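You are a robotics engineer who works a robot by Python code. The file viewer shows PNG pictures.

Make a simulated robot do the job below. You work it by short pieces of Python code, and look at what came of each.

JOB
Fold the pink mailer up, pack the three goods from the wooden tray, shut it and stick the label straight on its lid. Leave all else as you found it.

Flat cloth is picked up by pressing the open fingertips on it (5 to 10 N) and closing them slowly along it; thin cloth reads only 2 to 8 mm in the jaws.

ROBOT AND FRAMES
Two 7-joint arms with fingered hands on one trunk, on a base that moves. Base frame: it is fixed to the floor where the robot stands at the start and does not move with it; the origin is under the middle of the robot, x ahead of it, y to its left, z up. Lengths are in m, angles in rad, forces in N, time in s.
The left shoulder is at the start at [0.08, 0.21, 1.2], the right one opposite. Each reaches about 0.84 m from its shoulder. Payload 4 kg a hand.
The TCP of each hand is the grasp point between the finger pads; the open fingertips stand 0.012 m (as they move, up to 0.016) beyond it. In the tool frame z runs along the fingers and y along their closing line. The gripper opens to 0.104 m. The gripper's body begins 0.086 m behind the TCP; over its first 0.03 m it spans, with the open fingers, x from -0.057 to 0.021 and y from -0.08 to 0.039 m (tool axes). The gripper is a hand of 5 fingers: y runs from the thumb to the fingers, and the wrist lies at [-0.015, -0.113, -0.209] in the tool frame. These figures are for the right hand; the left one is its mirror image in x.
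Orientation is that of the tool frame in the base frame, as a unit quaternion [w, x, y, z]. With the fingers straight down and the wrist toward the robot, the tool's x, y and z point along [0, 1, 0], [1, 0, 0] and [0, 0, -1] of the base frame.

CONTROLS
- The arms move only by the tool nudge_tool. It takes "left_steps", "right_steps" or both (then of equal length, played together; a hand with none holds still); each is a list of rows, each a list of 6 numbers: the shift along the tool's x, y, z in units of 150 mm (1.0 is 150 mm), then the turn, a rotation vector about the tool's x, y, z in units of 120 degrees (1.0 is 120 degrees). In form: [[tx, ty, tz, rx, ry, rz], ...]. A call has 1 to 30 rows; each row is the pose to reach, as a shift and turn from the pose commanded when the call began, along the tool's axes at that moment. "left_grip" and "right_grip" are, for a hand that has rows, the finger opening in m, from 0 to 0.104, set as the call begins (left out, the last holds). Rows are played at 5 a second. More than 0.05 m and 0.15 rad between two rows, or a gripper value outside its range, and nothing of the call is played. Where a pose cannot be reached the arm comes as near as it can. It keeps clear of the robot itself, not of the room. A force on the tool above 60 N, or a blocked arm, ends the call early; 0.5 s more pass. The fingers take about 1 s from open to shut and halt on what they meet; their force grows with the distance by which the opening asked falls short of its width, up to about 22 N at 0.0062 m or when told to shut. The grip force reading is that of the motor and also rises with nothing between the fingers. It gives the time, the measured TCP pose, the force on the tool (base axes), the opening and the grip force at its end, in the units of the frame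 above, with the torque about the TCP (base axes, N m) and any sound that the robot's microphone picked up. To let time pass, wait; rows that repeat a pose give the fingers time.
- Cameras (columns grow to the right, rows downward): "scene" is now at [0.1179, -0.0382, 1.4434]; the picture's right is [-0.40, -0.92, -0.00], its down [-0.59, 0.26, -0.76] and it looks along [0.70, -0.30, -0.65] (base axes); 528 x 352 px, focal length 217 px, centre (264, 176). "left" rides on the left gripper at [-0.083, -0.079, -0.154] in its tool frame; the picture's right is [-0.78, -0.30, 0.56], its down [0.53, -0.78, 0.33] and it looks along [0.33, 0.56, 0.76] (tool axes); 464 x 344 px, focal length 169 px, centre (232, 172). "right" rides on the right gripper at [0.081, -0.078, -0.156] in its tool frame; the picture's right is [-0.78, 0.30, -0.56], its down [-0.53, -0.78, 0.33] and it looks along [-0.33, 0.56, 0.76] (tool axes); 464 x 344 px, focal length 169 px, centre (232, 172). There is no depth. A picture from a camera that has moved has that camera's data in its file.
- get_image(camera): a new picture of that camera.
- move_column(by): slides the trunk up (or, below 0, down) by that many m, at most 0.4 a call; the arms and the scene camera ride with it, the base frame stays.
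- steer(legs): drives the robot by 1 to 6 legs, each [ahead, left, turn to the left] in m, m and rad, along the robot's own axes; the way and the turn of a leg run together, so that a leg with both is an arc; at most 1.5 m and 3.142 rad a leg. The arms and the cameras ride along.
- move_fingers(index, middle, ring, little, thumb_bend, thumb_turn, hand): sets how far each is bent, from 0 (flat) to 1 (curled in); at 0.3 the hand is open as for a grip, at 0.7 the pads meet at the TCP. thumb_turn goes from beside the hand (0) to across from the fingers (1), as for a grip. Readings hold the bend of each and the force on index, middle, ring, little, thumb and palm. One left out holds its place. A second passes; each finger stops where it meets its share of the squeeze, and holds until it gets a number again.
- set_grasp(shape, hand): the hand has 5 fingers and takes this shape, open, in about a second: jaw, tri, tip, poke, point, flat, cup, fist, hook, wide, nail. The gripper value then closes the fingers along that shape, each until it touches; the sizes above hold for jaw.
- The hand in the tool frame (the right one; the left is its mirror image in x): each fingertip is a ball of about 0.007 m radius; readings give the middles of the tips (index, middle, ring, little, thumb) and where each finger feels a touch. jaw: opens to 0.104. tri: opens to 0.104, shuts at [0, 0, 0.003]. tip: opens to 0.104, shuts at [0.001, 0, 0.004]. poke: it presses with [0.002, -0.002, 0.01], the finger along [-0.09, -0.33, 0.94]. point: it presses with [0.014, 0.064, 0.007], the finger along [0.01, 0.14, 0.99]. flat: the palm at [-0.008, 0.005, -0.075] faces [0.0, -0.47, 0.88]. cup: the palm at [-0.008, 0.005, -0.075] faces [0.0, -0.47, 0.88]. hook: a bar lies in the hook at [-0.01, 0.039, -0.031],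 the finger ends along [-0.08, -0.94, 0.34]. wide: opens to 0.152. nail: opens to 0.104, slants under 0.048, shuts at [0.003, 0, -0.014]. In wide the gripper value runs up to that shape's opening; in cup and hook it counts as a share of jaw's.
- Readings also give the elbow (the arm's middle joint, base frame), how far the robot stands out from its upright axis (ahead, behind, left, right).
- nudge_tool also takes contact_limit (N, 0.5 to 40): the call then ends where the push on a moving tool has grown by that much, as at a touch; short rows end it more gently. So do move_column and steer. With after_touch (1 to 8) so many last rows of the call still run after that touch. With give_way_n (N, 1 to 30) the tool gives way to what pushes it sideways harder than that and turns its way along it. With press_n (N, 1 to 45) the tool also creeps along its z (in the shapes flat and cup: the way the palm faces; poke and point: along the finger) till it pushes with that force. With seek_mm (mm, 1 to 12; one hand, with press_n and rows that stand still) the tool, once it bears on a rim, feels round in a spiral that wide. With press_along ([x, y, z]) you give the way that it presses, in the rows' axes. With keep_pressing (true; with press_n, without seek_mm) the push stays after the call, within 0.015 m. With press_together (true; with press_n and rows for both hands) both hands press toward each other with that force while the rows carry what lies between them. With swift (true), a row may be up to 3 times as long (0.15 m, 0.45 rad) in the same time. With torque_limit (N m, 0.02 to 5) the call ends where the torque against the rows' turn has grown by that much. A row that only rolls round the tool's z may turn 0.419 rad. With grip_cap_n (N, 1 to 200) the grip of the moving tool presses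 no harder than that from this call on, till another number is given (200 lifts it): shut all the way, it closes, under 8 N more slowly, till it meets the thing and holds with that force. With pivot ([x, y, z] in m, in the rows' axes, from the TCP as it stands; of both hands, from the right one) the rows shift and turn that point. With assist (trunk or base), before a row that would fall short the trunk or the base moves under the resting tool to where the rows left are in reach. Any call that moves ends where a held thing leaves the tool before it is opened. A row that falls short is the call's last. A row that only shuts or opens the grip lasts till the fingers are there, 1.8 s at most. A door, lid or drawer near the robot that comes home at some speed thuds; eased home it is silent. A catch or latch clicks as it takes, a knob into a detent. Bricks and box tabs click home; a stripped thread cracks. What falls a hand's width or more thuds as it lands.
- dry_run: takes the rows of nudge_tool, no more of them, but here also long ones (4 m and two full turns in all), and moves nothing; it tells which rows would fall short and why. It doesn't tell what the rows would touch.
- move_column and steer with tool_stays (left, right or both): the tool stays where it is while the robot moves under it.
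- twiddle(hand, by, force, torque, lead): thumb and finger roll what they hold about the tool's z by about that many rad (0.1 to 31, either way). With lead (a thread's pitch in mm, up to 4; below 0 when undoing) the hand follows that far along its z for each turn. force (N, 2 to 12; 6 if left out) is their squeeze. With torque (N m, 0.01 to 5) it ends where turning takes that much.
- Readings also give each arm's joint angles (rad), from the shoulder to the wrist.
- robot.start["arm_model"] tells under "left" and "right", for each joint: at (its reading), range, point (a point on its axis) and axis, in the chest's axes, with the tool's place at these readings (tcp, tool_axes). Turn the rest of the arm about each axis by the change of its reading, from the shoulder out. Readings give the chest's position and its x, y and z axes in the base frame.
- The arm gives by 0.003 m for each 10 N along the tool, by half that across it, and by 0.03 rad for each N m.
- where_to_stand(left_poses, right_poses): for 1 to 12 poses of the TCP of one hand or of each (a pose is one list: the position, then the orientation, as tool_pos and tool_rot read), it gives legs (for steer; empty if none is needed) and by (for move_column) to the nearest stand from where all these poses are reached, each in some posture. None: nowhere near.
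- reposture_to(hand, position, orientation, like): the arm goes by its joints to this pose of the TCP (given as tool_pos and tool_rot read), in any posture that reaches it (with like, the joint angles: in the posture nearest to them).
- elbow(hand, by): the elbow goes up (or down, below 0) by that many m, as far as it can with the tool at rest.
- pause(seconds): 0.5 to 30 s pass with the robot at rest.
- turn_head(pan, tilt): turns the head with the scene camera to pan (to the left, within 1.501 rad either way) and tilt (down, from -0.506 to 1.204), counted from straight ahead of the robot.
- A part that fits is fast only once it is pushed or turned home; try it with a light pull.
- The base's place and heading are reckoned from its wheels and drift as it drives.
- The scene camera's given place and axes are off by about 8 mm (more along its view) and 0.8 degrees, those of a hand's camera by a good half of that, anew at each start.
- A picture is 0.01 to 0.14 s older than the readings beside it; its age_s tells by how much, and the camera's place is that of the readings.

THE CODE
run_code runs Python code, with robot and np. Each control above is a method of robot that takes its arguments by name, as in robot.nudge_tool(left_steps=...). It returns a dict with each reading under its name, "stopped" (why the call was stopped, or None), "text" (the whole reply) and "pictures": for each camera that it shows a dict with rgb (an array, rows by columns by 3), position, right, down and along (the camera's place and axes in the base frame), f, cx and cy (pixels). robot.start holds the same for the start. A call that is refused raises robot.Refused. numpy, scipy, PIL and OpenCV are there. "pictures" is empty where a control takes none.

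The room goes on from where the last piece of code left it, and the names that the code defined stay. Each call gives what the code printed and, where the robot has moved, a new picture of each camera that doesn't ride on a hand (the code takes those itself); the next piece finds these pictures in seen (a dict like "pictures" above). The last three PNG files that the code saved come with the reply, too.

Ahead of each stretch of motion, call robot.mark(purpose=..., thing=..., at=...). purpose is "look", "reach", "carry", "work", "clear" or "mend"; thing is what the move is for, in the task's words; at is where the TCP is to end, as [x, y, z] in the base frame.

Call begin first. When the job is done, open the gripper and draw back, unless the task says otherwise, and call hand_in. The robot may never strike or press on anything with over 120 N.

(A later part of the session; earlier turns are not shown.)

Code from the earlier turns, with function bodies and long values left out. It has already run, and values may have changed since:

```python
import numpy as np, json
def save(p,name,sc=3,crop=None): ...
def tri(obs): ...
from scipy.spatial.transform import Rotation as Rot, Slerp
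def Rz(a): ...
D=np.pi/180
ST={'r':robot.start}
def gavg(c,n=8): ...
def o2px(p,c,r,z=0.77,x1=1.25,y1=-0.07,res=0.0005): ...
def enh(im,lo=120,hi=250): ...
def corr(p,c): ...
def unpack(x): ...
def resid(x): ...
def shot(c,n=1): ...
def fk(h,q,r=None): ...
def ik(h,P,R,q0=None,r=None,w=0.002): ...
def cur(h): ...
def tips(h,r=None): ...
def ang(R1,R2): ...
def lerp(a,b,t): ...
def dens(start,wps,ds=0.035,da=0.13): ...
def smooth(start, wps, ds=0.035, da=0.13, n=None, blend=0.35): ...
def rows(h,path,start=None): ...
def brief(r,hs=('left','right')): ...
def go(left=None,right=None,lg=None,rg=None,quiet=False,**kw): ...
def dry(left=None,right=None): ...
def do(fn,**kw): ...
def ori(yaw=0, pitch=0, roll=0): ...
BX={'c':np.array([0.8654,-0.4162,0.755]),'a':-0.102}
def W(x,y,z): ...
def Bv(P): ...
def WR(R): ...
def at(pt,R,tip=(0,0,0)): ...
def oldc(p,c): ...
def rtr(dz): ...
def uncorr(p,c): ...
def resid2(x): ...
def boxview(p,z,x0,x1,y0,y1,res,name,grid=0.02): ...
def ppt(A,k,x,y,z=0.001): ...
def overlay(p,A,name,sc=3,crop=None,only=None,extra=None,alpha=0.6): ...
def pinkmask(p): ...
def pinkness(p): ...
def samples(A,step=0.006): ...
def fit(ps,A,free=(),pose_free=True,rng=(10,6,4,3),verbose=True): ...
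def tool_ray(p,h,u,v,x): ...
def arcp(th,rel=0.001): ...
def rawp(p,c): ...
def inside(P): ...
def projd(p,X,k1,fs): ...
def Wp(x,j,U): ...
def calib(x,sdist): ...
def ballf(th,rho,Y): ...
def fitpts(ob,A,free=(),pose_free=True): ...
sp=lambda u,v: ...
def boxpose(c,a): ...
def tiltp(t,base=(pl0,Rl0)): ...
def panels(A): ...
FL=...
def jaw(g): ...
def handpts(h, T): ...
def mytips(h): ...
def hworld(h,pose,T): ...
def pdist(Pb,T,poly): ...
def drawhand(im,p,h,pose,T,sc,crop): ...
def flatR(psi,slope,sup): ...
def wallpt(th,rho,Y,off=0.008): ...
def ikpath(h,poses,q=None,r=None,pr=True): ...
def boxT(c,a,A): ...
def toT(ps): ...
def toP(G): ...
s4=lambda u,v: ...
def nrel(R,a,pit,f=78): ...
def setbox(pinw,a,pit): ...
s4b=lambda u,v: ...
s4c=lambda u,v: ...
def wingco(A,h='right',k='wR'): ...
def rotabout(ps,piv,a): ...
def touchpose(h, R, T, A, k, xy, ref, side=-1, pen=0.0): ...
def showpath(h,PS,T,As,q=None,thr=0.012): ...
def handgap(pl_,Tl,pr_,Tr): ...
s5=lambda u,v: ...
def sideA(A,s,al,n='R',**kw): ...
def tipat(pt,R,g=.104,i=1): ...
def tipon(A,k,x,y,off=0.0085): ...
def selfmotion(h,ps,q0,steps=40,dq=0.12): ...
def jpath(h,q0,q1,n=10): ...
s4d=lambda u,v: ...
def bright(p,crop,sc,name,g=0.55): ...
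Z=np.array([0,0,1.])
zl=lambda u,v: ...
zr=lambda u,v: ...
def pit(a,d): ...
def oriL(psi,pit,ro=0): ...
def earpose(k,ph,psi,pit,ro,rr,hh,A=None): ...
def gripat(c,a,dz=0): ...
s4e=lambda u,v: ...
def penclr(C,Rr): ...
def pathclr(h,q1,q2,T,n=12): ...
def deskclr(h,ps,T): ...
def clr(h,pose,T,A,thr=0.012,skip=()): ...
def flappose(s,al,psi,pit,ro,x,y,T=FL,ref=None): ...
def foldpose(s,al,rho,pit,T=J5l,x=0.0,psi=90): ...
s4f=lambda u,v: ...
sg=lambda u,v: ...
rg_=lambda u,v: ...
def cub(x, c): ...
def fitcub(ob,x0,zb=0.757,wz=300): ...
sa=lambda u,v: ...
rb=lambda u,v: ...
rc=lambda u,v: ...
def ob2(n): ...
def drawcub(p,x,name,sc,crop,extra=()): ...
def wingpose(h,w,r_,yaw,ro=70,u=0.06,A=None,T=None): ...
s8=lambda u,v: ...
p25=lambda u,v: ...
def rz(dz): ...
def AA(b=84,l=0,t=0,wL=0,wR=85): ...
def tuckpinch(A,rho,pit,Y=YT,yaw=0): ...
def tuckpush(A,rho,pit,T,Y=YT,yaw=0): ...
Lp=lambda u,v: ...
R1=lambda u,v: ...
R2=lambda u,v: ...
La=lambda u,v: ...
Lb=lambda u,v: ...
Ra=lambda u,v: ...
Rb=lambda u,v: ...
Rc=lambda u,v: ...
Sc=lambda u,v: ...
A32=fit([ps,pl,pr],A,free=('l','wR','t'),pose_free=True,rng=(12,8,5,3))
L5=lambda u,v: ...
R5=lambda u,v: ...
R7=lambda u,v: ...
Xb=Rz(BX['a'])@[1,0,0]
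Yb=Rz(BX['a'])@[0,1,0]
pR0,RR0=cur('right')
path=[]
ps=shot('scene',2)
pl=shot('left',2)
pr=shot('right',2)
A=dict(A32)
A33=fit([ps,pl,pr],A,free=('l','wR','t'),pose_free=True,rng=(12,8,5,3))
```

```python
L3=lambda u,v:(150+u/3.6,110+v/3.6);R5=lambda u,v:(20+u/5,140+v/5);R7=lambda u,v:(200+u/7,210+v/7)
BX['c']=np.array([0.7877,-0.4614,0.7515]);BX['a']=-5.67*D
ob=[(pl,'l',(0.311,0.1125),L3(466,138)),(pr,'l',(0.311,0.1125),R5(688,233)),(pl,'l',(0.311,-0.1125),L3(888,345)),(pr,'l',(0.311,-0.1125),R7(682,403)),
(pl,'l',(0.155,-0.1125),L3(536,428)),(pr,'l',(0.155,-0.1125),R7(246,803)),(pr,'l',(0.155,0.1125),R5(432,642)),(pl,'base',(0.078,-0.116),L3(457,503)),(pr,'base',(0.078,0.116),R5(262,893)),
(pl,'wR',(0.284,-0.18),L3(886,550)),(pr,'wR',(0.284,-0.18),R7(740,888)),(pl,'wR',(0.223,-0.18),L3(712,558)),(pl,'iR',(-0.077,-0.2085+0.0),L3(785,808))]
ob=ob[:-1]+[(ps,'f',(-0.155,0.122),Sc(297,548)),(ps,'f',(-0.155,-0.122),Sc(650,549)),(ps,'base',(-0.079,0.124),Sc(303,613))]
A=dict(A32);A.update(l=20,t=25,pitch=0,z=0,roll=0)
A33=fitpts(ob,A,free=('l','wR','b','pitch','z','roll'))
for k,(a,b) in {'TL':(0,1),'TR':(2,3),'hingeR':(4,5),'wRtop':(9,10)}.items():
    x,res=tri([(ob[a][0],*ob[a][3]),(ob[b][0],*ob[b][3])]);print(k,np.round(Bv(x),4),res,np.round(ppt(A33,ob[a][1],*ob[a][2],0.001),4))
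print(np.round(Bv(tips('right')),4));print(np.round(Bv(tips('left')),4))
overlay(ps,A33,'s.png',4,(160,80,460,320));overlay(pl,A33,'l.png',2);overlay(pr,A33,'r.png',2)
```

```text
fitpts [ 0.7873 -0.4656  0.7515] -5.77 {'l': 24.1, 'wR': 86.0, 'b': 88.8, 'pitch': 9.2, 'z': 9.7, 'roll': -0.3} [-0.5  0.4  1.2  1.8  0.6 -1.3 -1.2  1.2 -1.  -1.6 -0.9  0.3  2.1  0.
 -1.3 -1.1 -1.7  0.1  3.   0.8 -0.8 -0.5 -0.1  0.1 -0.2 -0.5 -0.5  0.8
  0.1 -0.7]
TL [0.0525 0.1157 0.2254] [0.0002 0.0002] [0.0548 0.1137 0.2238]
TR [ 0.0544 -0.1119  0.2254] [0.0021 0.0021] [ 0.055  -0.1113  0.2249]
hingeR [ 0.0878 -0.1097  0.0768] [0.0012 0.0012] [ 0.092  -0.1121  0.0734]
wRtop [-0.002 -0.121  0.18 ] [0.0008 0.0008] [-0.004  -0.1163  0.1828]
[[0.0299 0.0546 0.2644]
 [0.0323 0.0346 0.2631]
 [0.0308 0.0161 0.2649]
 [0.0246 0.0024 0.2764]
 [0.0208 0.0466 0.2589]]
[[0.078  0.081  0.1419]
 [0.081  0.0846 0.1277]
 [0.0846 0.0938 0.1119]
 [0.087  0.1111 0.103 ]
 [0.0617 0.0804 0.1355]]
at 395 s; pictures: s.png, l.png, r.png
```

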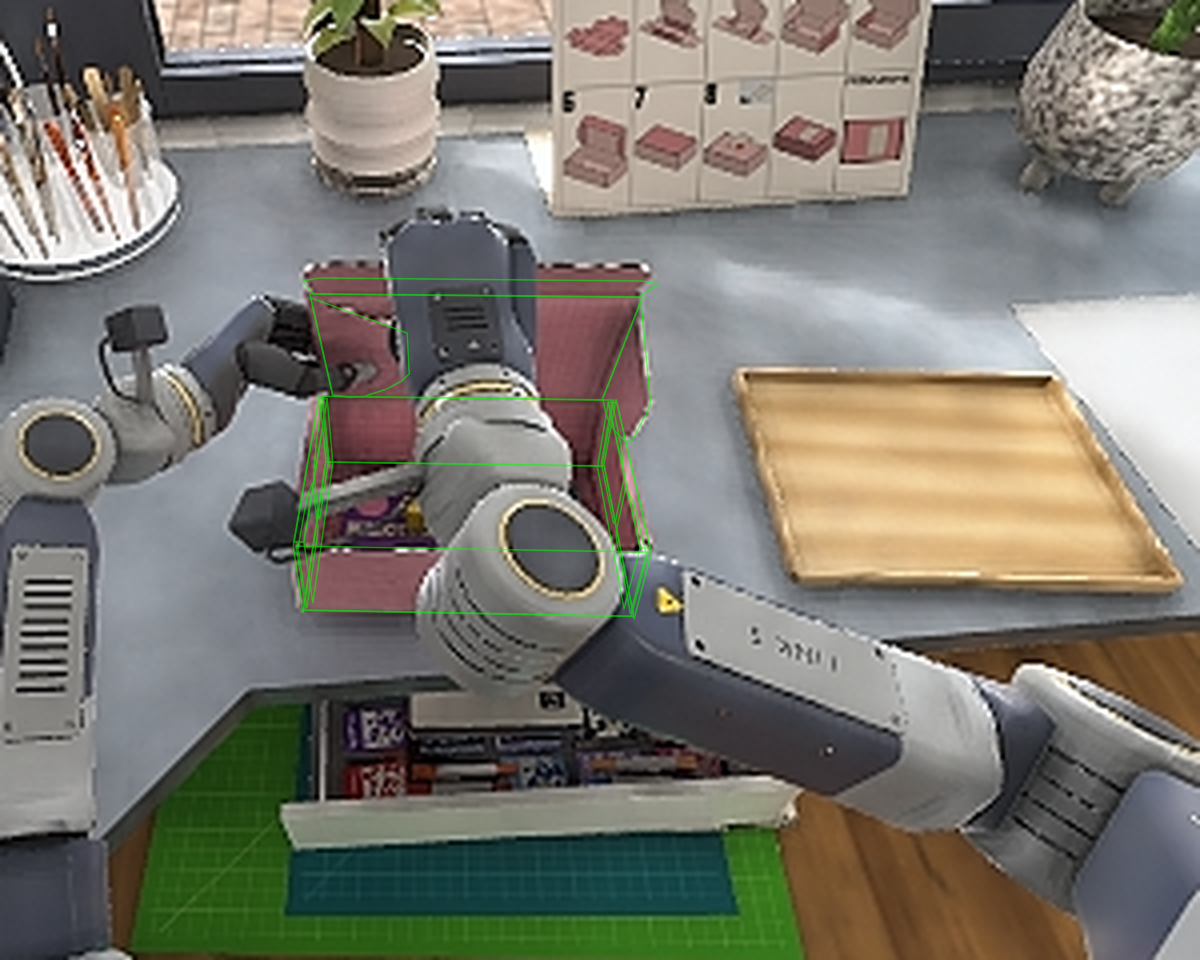

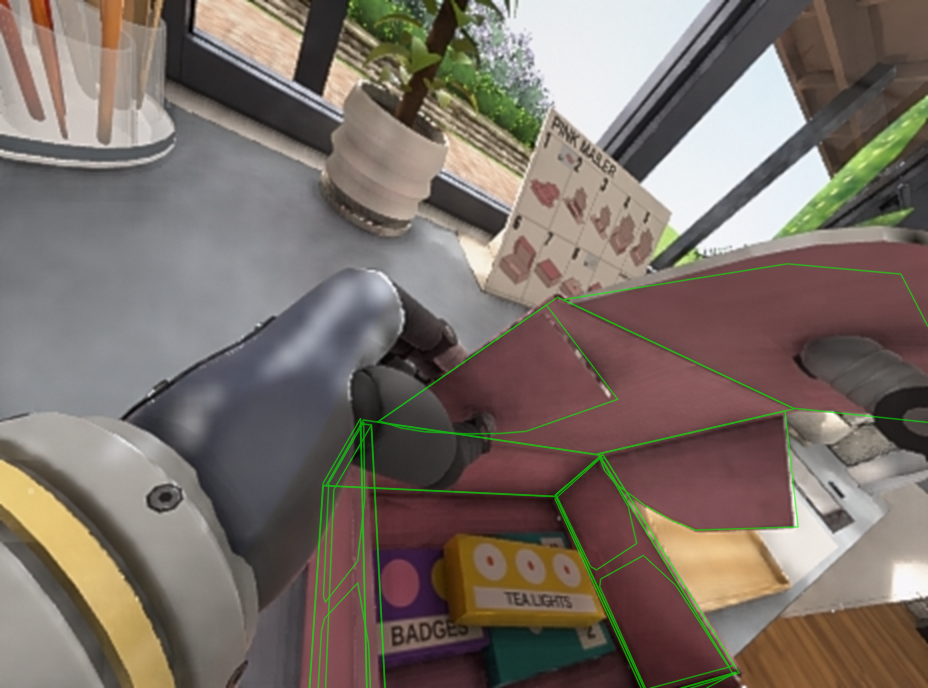

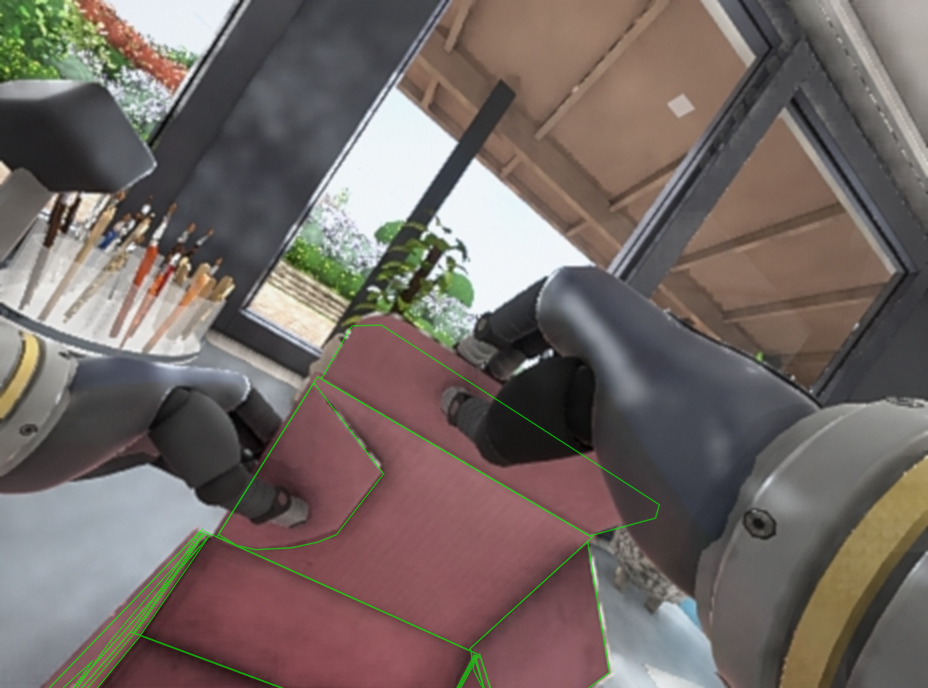

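```python
Xb=Rz(BX['a'])@[1,0,0];Yb=Rz(BX['a'])@[0,1,0]
pR0,RR0=cur('right');off=np.array([0,0.003,0.0035]);piv=pR0+RR0@off
def piv_path(dX,dZ,dp,n):
    out=[]
    for s in np.linspace(0,1,n+1)[1:]:
        R=Rot.from_rotvec(-Yb*dp*D*s).as_matrix()@RR0;out.append((piv+Xb*dX*s+Z*dZ*min(1,2*s)-R@off,R))
    return out
path=piv_path(0.003,0.005,25,6)
dry(None,path);print(handgap(cur('left'),mytips('left'),path[-1],mytips('right')),clr('right',path[-1],mytips('right'),A33,0.03))
```

```text
DRY every row is in reach
right fingertips at the last pose, as now bent (base frame): [[0.828, -0.414, 1.006], [0.828, -0.434, 1.006], [0.825, -0.453, 1.007], [0.814, -0.465, 1.015], [0.821, -0.422, 0.997]]
('t4', 't5', 95) {'t': ('t8', -8)}
at 395 s; pictures: scene
```

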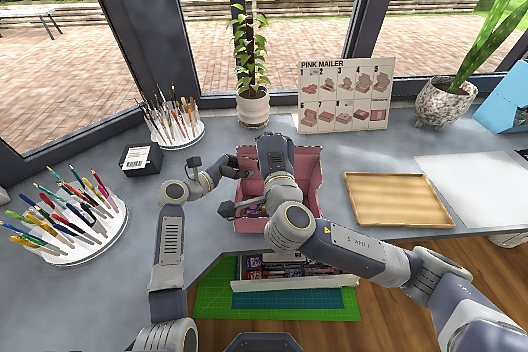

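```python
path=piv_path(0.002,0.008,25,6)
robot.mark(purpose='work',thing='tuck flap of the mailer lid',at=[float(v) for v in path[-1][0]])
r=go(right=path+[path[-1]]*2)
ps=shot('scene',2);pl=shot('left',2);pr=shot('right',2)
save(ps,'s.png',4,(160,80,460,320));bright(pl,(150,110,464,344),3.6,'l.png',1.0);save(pr,'r.png',2)
print(np.round(Bv(tips('right')),4));print(np.round(Bv(tips('left')),4))
```

```text
t 396.9 stopped: None
  left pos [0.8646, -0.3902, 0.8908] F [1.1, 2.7, 1.5] T [-0.01, -0.03, -0.05] gap 0.0095 ff [9.6, 6.3, 1.5, 0.1, 17.1, 0.1] q [-0.297, 0.356, 0.429, 1.461, 0.942, -1.002, 0.239]
  right pos [0.8173, -0.4258, 1.0054] F [-1.6, -1.0, 5.8] T [-0.14, 0.11, 0.11] gap 0.0014 ff [14.1, 7.8, 4.0, 1.9, 24.8, 0.1] q [0.562, 0.714, -1.745, 1.759, -1.279, -1.159, 1.656]
  > left_mean force: [1.18, 2.51, 0.83]
  > left_touch: [[-0.0074, 0.0007, 0.0016], [0.0116, 0.0033, 0.0019], [0.0266, 0.005, -0.0025], -, [-0.0007, -0.0057, 0.0025]]
  > right_mean force: [-2.65, -0.99, 5.66]
  > right_touch: [[0.0076, 0.0062, 0.0032], [-0.0097, 0.0038, 0.0032], [-0.0267, 0.0042, -0.0011], [-0.0423, 0.0079, -0.0141], [0.0011, 0.0033, 0.0021]]
  > right joints allow a turn about the tool's z of: [4.887, -1.571]
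[[0.0318 0.0505 0.2628]
 [0.0347 0.0334 0.2615]
 [0.0322 0.0156 0.2626]
 [0.0231 0.0007 0.2709]
 [0.025  0.0452 0.2534]]
[[0.075  0.0782 0.1458]
 [0.0771 0.0854 0.1273]
 [0.0787 0.0935 0.1139]
 [0.0796 0.111  0.1026]
 [0.059  0.0804 0.1389]]
at 397 s; pictures: scene, s.png, l.png, r.png
```

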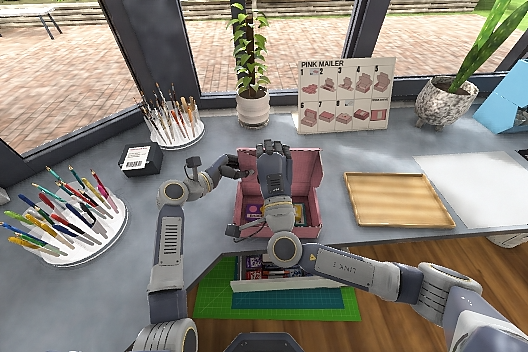

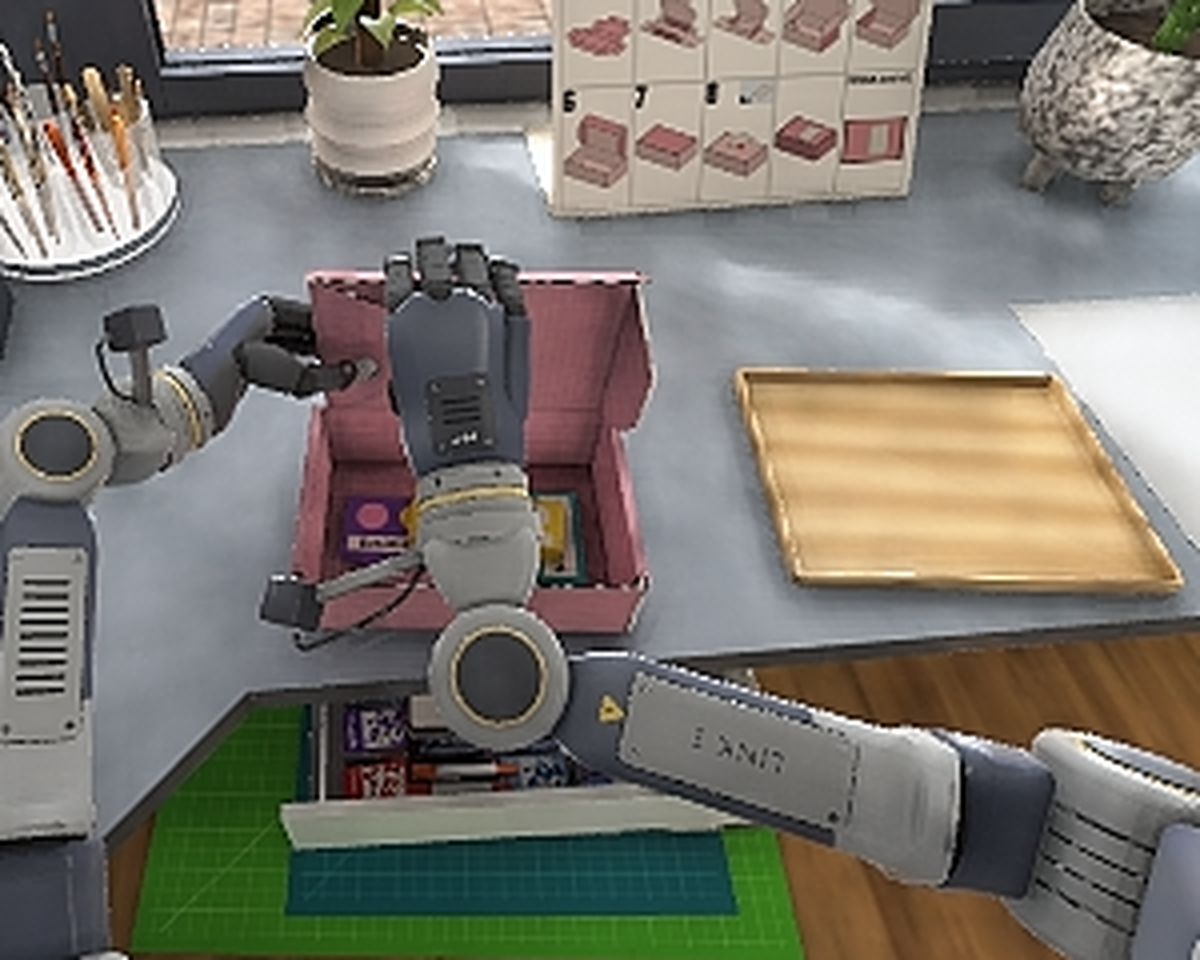

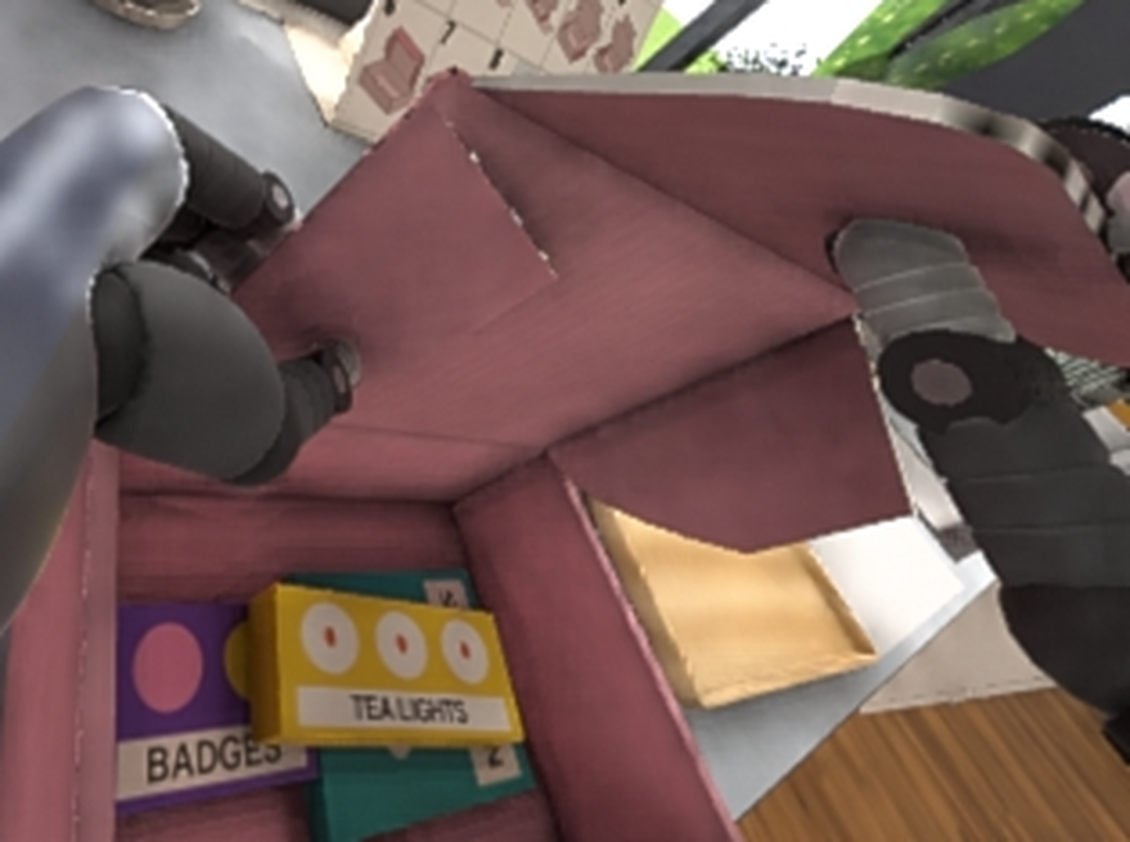

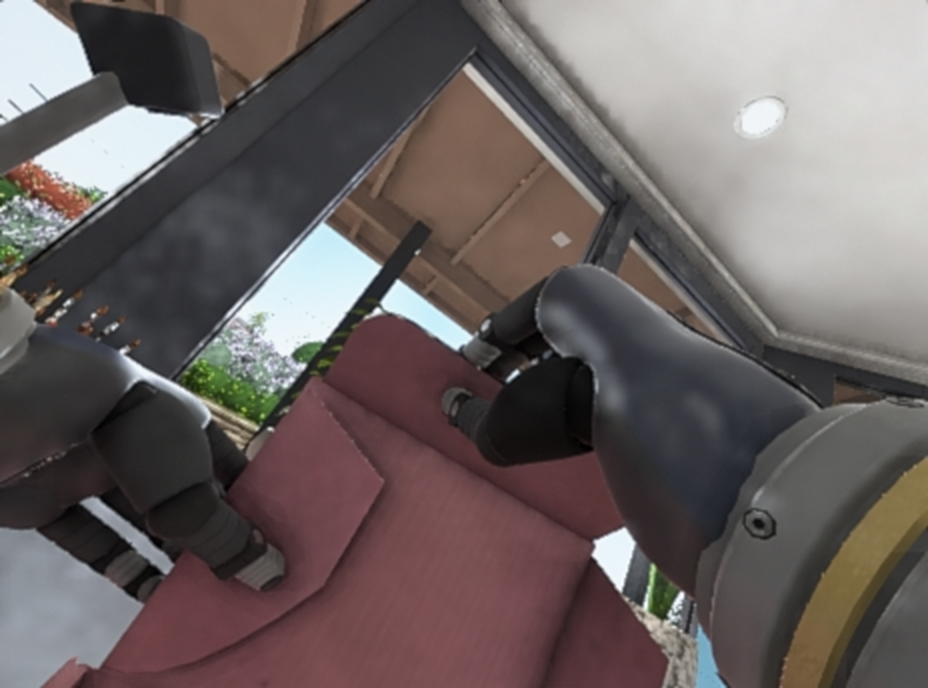

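```python
ob=[(pl,'l',(0.311,0.1125),L3(452,70)),(pr,'l',(0.311,0.1125),(312/2,379/2)),(pl,'l',(0.311,-0.1125),L3(866,305)),(pr,'l',(0.311,-0.1125),(593/2,543/2)),
(pl,'l',(0.155,-0.1125),L3(545,445)),(pl,'base',(0.078,-0.116),L3(455,503)),(pr,'l',(0.155,0.1125),(100/2,668/2)),
(pl,'wR',(0.284,-0.18),L3(911,516)),(pr,'wR',(0.284,-0.18),(668/2,657/2)),(pl,'wR',(0.223,-0.18),L3(750,552)),
(ps,'base',(-0.079,-0.124),Sc(629,632)),(ps,'f',(-0.155,-0.122),Sc(646,584)),(ps,'l',(0.311,0.1125),Sc(308,271)),(ps,'l',(0.311,-0.1125),Sc(642,272))]
A=dict(A33);A.update(l=9,b=86,t=52,pitch=0,z=0,roll=0)
A34=fitpts(ob,A,free=('l','wR','b'))
Xb=Rz(BX['a'])@[1,0,0];Yb=Rz(BX['a'])@[0,1,0]
for k,(a,b) in {'TL':(0,1),'TR':(2,3),'wRtop':(7,8)}.items():
    x,res=tri([(ob[a][0],*ob[a][3]),(ob[b][0],*ob[b][3])]);print(k,np.round(Bv(x),4),res,np.round(ppt(A34,ob[a][1],*ob[a][2],0.001),4))
tp=Bv(tips('right'));print(np.round(tp,4));print(np.round(Bv(tips('left')),4))
cre=ppt(A34,'l',0.311,0.04,0.001);pc=((tp[0]+tp[1])/2+tp[4])/2;print(cre,pc,np.degrees(np.arctan2(pc[2]-cre[2],pc[0]-cre[0])),np.hypot(pc[2]-cre[2],pc[0]-cre[0]))
A34['t']=float(np.degrees(np.arctan2(pc[2]-cre[2],pc[0]-cre[0]))-A34['b']-A34['l'])
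overlay(ps,A34,'s.png',4,(160,80,460,320));overlay(pl,A34,'l.png',2);overlay(pr,A34,'r.png',2)
```

```text
fitpts [ 0.7803 -0.462   0.7515] -5.01 {'l': 12.6, 'wR': 82.4, 'b': 82.6} [ 3.   0.3  0.1 -1.3  2.8 -1.3 -2.  -0.3 -2.  -2.6 -0.9  0.8  0.6 -2.3
  4.3 -1.  -0.6 -0.8 -1.5 -0.8 -0.4  2.  -0.4  2.6 -0.5  1.1 -1.   1.2]
TL [0.0775 0.1121 0.2302] [0.0003 0.0003] [0.0746 0.1125 0.2317]
TR [ 0.0748 -0.1151  0.2304] [0.0025 0.0025] [ 0.0746 -0.1125  0.2317]
wRtop [ 0.0103 -0.1212  0.1964] [0.0021 0.0021] [ 0.0105 -0.1214  0.1988]
[[ 0.0398  0.047   0.2628]
 [ 0.0424  0.0299  0.2615]
 [ 0.0397  0.0121  0.2626]
 [ 0.0304 -0.0026  0.2709]
 [ 0.0329  0.0418  0.2534]]
[[0.0834 0.0742 0.1458]
 [0.0856 0.0813 0.1273]
 [0.0872 0.0894 0.1139]
 [0.0884 0.1069 0.1026]
 [0.0674 0.0766 0.1389]]
[0.0746 0.04   0.2317] [0.037  0.0401 0.2578] 145.31061892918422 0.04576558106475304
at 397 s; pictures: s.png, l.png, r.png
```

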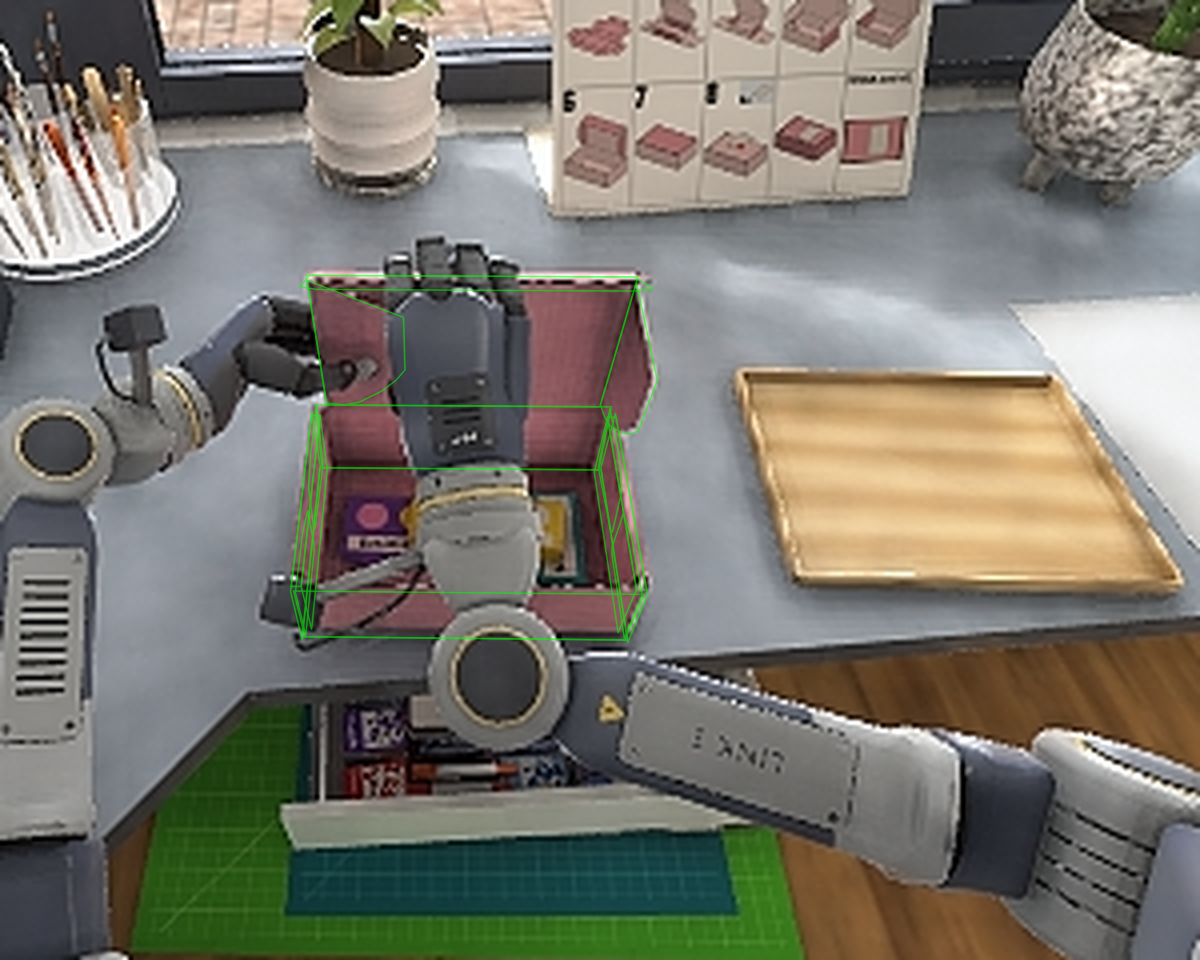

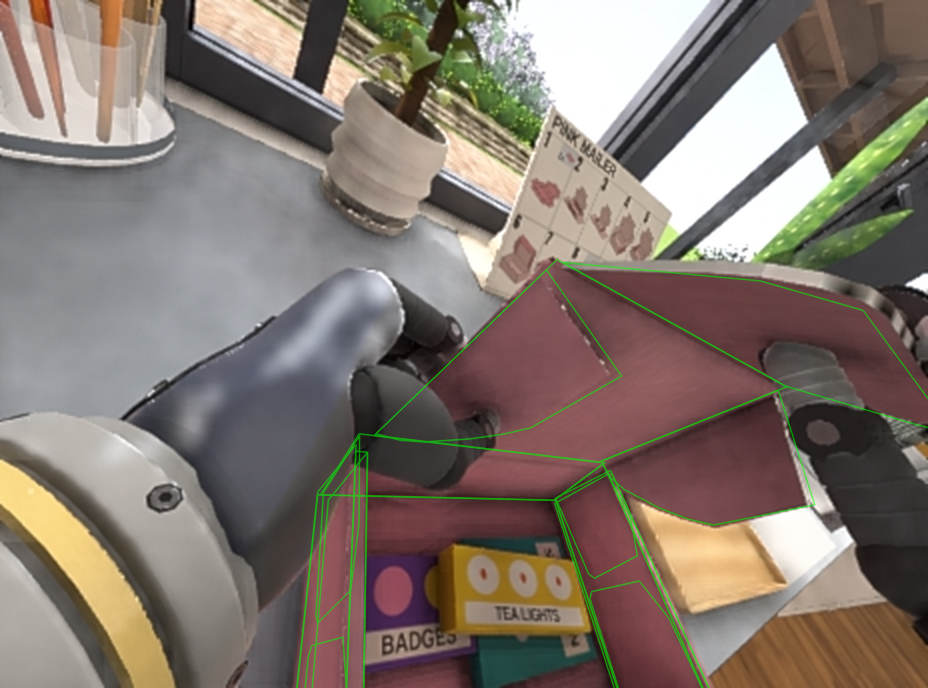

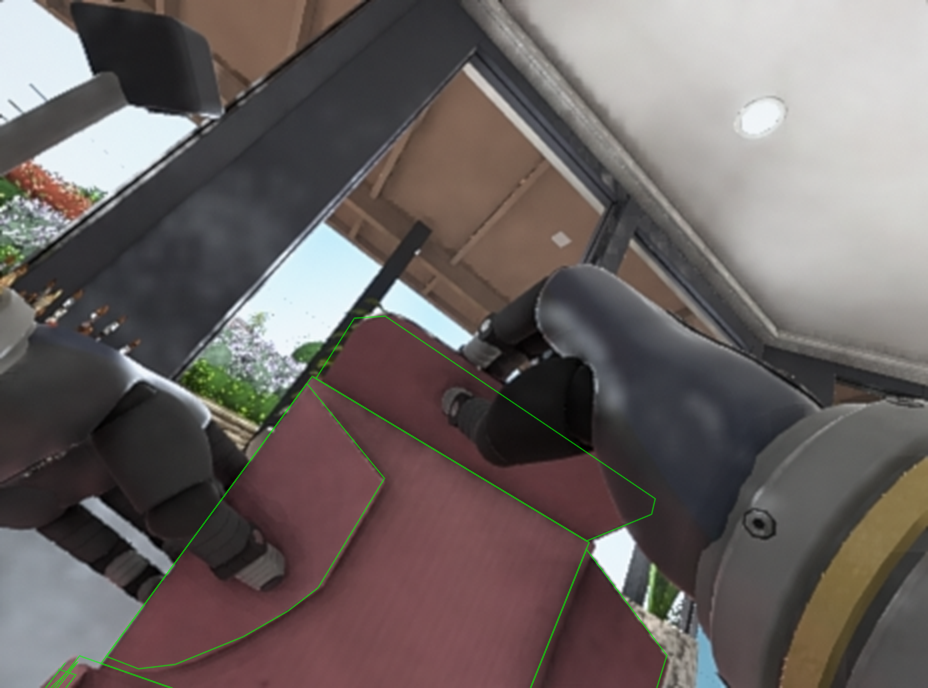

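```python
pR0,RR0=cur('right');cre=np.array([0.076,0.04,0.231]);rho=0.0473;a0=145.5*D
path=[]
for s in np.linspace(0,1,5)[1:]:
    a=a0+(181*D-a0)*s;d=rho*np.array([np.cos(a)-np.cos(a0),0,np.sin(a)-np.sin(a0)])
    path.append((pR0+Xb*d[0]+Z*d[2],RR0))
print(handgap(cur('left'),mytips('left'),path[-1],mytips('right')),clr('right',path[-1],mytips('right'),dict(A34,t=85),0.03))
robot.mark(purpose='work',thing='tuck flap of the mailer lid',at=[float(v) for v in path[-1][0]])
r=go(right=path+[path[-1]]*2)
ps=shot('scene',2);pl=shot('left',2);pr=shot('right',2)
A35=dict(A34,t=85)
overlay(ps,A35,'s.png',4,(160,80,460,320));overlay(pl,A35,'l.png',2);overlay(pr,A35,'r.png',2)
print(np.round(Bv(tips('right')),4));print(wingco(A35,'right','t'))
```

```text
('t5', 't6', 72) {'t': ('m8', -6)}
t 398.6 stopped: None
  left pos [0.8646, -0.3905, 0.8913] F [2.6, 2.8, 2.2] T [-0.05, -0.03, -0.09] gap 0.0094 ff [10.2, 5.8, 1.4, 0.1, 16.3, 0.0] q [-0.297, 0.358, 0.429, 1.459, 0.946, -1.002, 0.237]
  right pos [0.8105, -0.4247, 0.9804] F [-3.1, 0.9, 8.5] T [-0.07, -0.23, -0.01] gap 0.0001 ff [14.9, 11.2, 2.3, 0.1, 20.2, 0.0] q [0.585, 0.688, -1.827, 1.703, -1.361, -1.206, 1.745]
  > left_mean force: [1.75, 2.29, 2.17]
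  > left_touch: [[-0.0056, 0.0004, 0.0019], [0.0111, 0.0037, 0.0011], [0.0288, 0.0047, -0.0032], -, [-0.0006, -0.0065, 0.0024]]
  > right_mean force: [-2.7, 0.92, 8.49]
  > right_touch: [[0.0087, 0.0072, 0.0053], [-0.0098, 0.0055, 0.0056], [-0.0279, 0.0037, 0.0025], -, [0.001, 0.0012, 0.0003]]
  > right joints allow a turn about the tool's z of: [5.585, -1.745]
[[ 0.0328  0.0494  0.2355]
 [ 0.0349  0.0299  0.237 ]
 [ 0.0327  0.0126  0.2376]
 [ 0.0211 -0.0018  0.2429]
 [ 0.0267  0.0412  0.2247]]
[[ 0.3529  0.0494 -0.0029]
 [ 0.3507  0.0299 -0.0044]
 [ 0.3529  0.0126 -0.005 ]
 [ 0.3645 -0.0018 -0.0103]
 [ 0.359   0.0412  0.0079]]
at 399 s; pictures: scene, s.png, l.png, r.png
```

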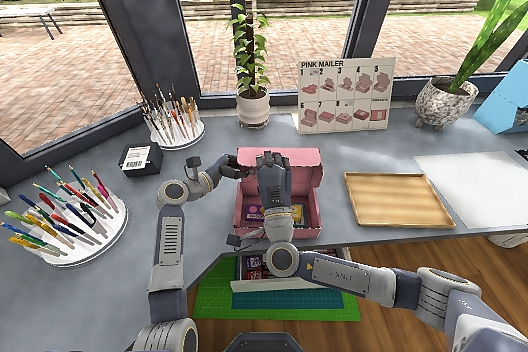

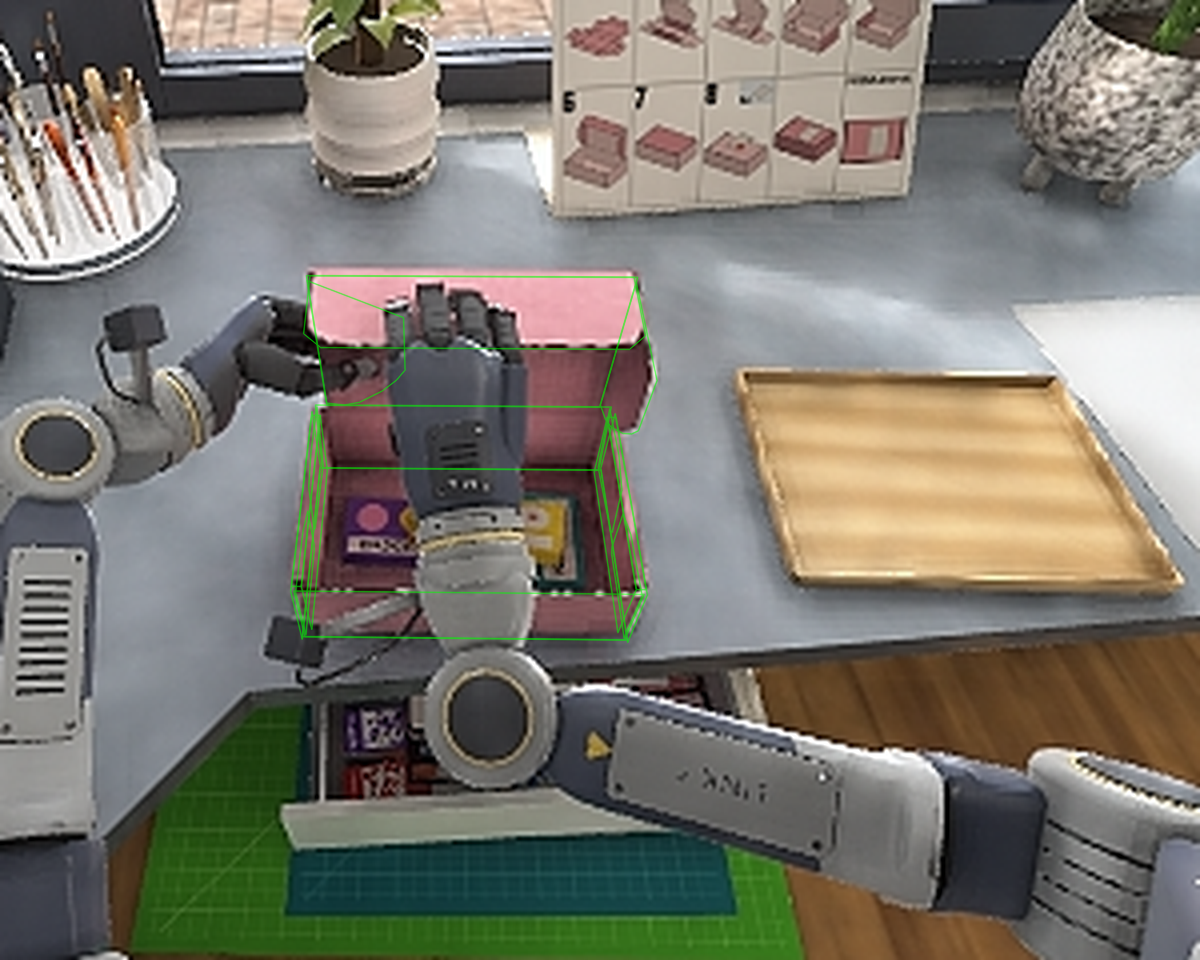

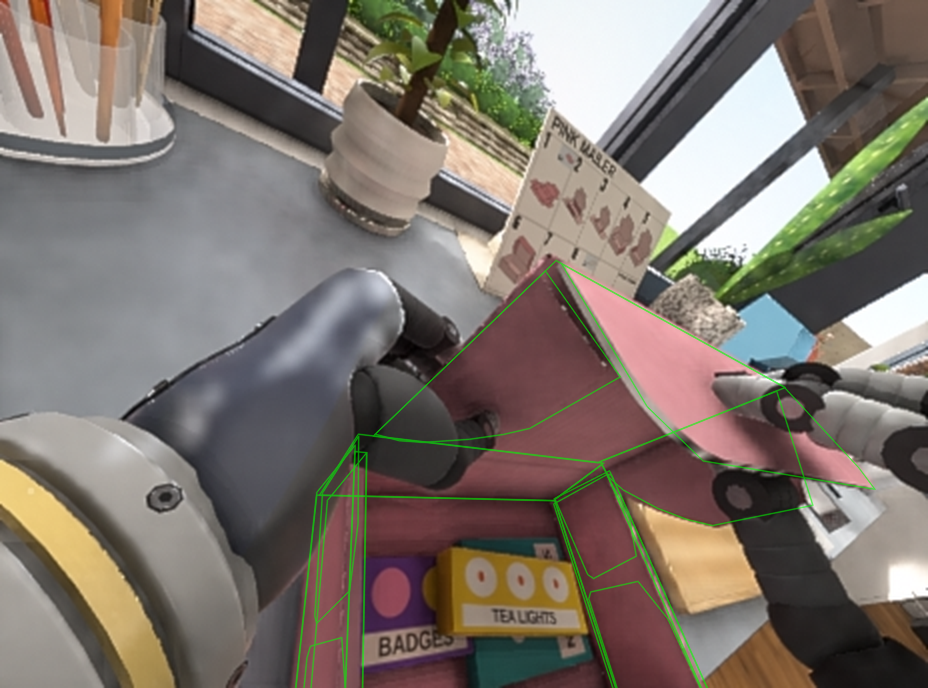

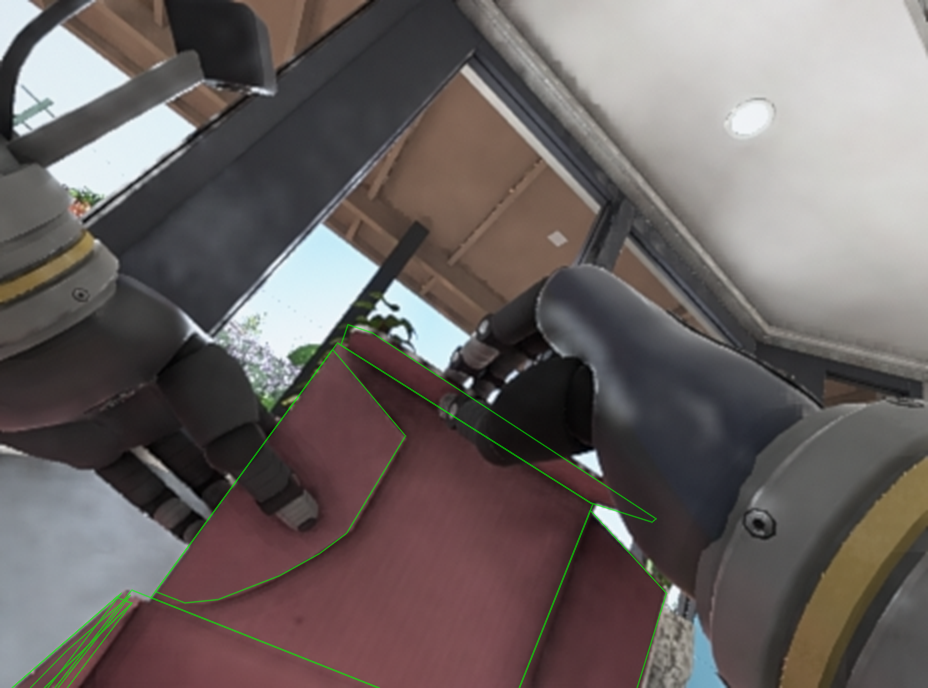

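```python
A36=dict(A35,wL=85)
JC_=jaw(0.0)
q0=np.array(ST['r']['left_joint angles'])
for yaw,pit,ro in [(-90,25,0),(-90,25,-8),(-90,40,0),(-90,40,-8),(-80,40,-8),(-100,40,0),(-90,55,0),(-100,55,0),(-70,20,-15)]:
    R=ori(yaw,pit,ro)
    for X in np.arange(0.13,0.08,-0.001):
        ps_=at((X,0.035,0.05),R);c=clr('left',ps_,JC_,A36,0.05)
        m=min(v[1] for k,v in c.items())
        if m<=2: break
    q,e,J=ik('left',ps_[0],ps_[1],np.array([-0.08,0.92,0.16,0.57,0.96,-1.44,-1.59]))
    C,Rr,N=hworld('left',ps_,JC_)
    print((yaw,pit,ro),round(X,3),{k:v for k,v in c.items() if v[1]<25},np.round(q,2),round(e,4),round(penclr(np.r_[C,[J[3]+(J[5]-J[3])*s for s in(0,.25,.5,.75)]],np.r_[Rr,[0.05]*4]),3))
```

```text
(-90, 25, 0) 0.115 {'b': ('t4', 8), 'l': ('t0', 2), 'ebL': ('t3', 18), 'sL': ('t2', 24), 'pL': ('t3', 23), 'iL': ('t3', 23), 'wL': ('t0', 2)} [-0.05  1.19  0.16  0.05  0.96 -1.38 -1.85] 0.002 0.181
(-90, 25, -8) 0.104 {'b': ('i6', 2), 'l': ('i6', 2), 'ebL': ('t3', 17), 'sL': ('t3', 23), 'pL': ('t3', 21), 'iL': ('t3', 21), 'wL': ('t1', 5)} [-0.06  1.19  0.14  0.05  0.95 -1.45 -1.76] 0.0137 0.182
(-90, 40, 0) 0.114 {'b': ('t2', 2), 'l': ('t2', 2), 'ebL': ('t2', 4), 'sL': ('t2', 11), 'pL': ('t2', 13), 'iL': ('t2', 13), 'wL': ('t2', 2)} [-0.    1.11  0.27  0.05  1.08 -1.44 -1.98] 0.0147 0.161
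(-90, 40, -8) 0.104 {'b': ('i6', 2), 'l': ('i6', 2), 'ebL': ('t2', 4), 'sL': ('t2', 11), 'pL': ('t2', 14), 'iL': ('t2', 14), 'wL': ('t2', 2)} [-0.01  1.11  0.25  0.05  1.07 -1.5  -1.9 ] 0.0265 0.162
(-80, 40, -8) 0.118 {'b': ('t2', 3), 'l': ('t2', 2), 'ebL': ('t2', 5), 'sL': ('t2', 12), 'pL': ('t2', 14), 'iL': ('t2', 14), 'wL': ('t2', 2)} [-0.    1.1   0.29  0.05  1.1  -1.4  -1.87] 0.0123 0.16
(-100, 40, 0) 0.108 {'b': ('i6', 2), 'l': ('i6', 2), 'ebL': ('t2', 11), 'sL': ('t2', 19), 'pL': ('t2', 21), 'iL': ('t2', 21), 'wL': ('t2', 10)} [-0.01  1.13  0.24  0.05  1.05 -1.53 -2.01] 0.0334 0.164
(-90, 55, 0) 0.114 {'b': ('t1', 2), 'l': ('palm', 6), 'ebL': ('t1', 3), 'sL': ('t1', 8), 'pL': ('t1', 13), 'iL': ('t2', 14), 'wL': ('palm', 8)} [ 0.02  1.02  0.38  0.05  1.2  -1.51 -2.08] 0.0327 0.152
(-100, 55, 0) 0.107 {'b': ('i6', 3), 'l': ('i6', 2), 'ebL': ('t1', 11), 'sL': ('t1', 17), 'pL': ('t1', 22), 'iL': ('t2', 22), 'wL': ('palm', 12)} [ 0.02  1.05  0.34  0.05  1.16 -1.59 -2.08] 0.0517 0.153
(-70, 20, -15) 0.116 {'b': ('t4', 3), 'l': ('t3', 2), 'ebL': ('t3', 22), 'pL': ('t3', 24), 'iL': ('t3', 24), 'wL': ('t1', 6)} [-0.07  1.1   0.14  0.23  0.92 -1.34 -1.42] 0.0 0.185
at 399 s; pictures: none, as the robot has not moved
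```

```python
print(FL)
res=[]
cl=cur('left')
for Y in (0.07,0.085,0.10):
  for yaw in (-85,-70,-55,-40):
    for pit in (0,15,30):
      for ro in (0,-15,-30,-45):
        R=ori(yaw,pit,ro)
        for X in np.arange(0.135,0.08,-0.002):
            ps_=at((X,Y,0.05),R);c=clr('left',ps_,JC_,A36,0.012)
            if c and min(v[1] for k,v in c.items())<=2: break
        k0=min(c,key=lambda k:c[k][1])
        if c[k0][0] not in('i8','i7','t8','t7','m8','i6'): continue
        q,e,J=ik('left',ps_[0],ps_[1],np.array([-0.08,0.92,0.16,0.57,0.96,-1.44,-1.2]))
        if e<0.001 and q[3]>0.3: res.append((ang(cl[1],ps_[1])/D,Y,yaw,pit,ro,round(X,3),c,np.round(q,2)))
for r_ in sorted(res,key=lambda x:x[0])[:25]: print(r_)
```

```text
[[ 0.011   0.093  -0.021 ]
 [-0.011   0.104  -0.016 ]
 [-0.033   0.096  -0.02  ]
 [-0.0548  0.074  -0.033 ]
 [ 0.044   0.056  -0.047 ]]
(np.float64(85.24031798887918), 0.1, -70, 30, -15, np.float64(0.103), {'b': ('t7', 2), 'l': ('i6', 8), 'ebL': ('t7', 2), 'sL': ('t6', 5), 'iL': ('t7', 12), 'wL': ('i1', 10)}, array([ 0.07,  1.01,  0.2 ,  0.31,  1.02, -1.49, -1.58]))
(np.float64(88.7126380449761), 0.1, -70, 15, -15, np.float64(0.103), {'b': ('t7', 2), 'l': ('i6', 11), 'ebL': ('t7', 2), 'sL': ('t6', 5), 'iL': ('t7', 11)}, array([ 0.02,  1.03,  0.08,  0.42,  0.87, -1.48, -1.34]))
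at 399 s; pictures: none, as the robot has not moved
```

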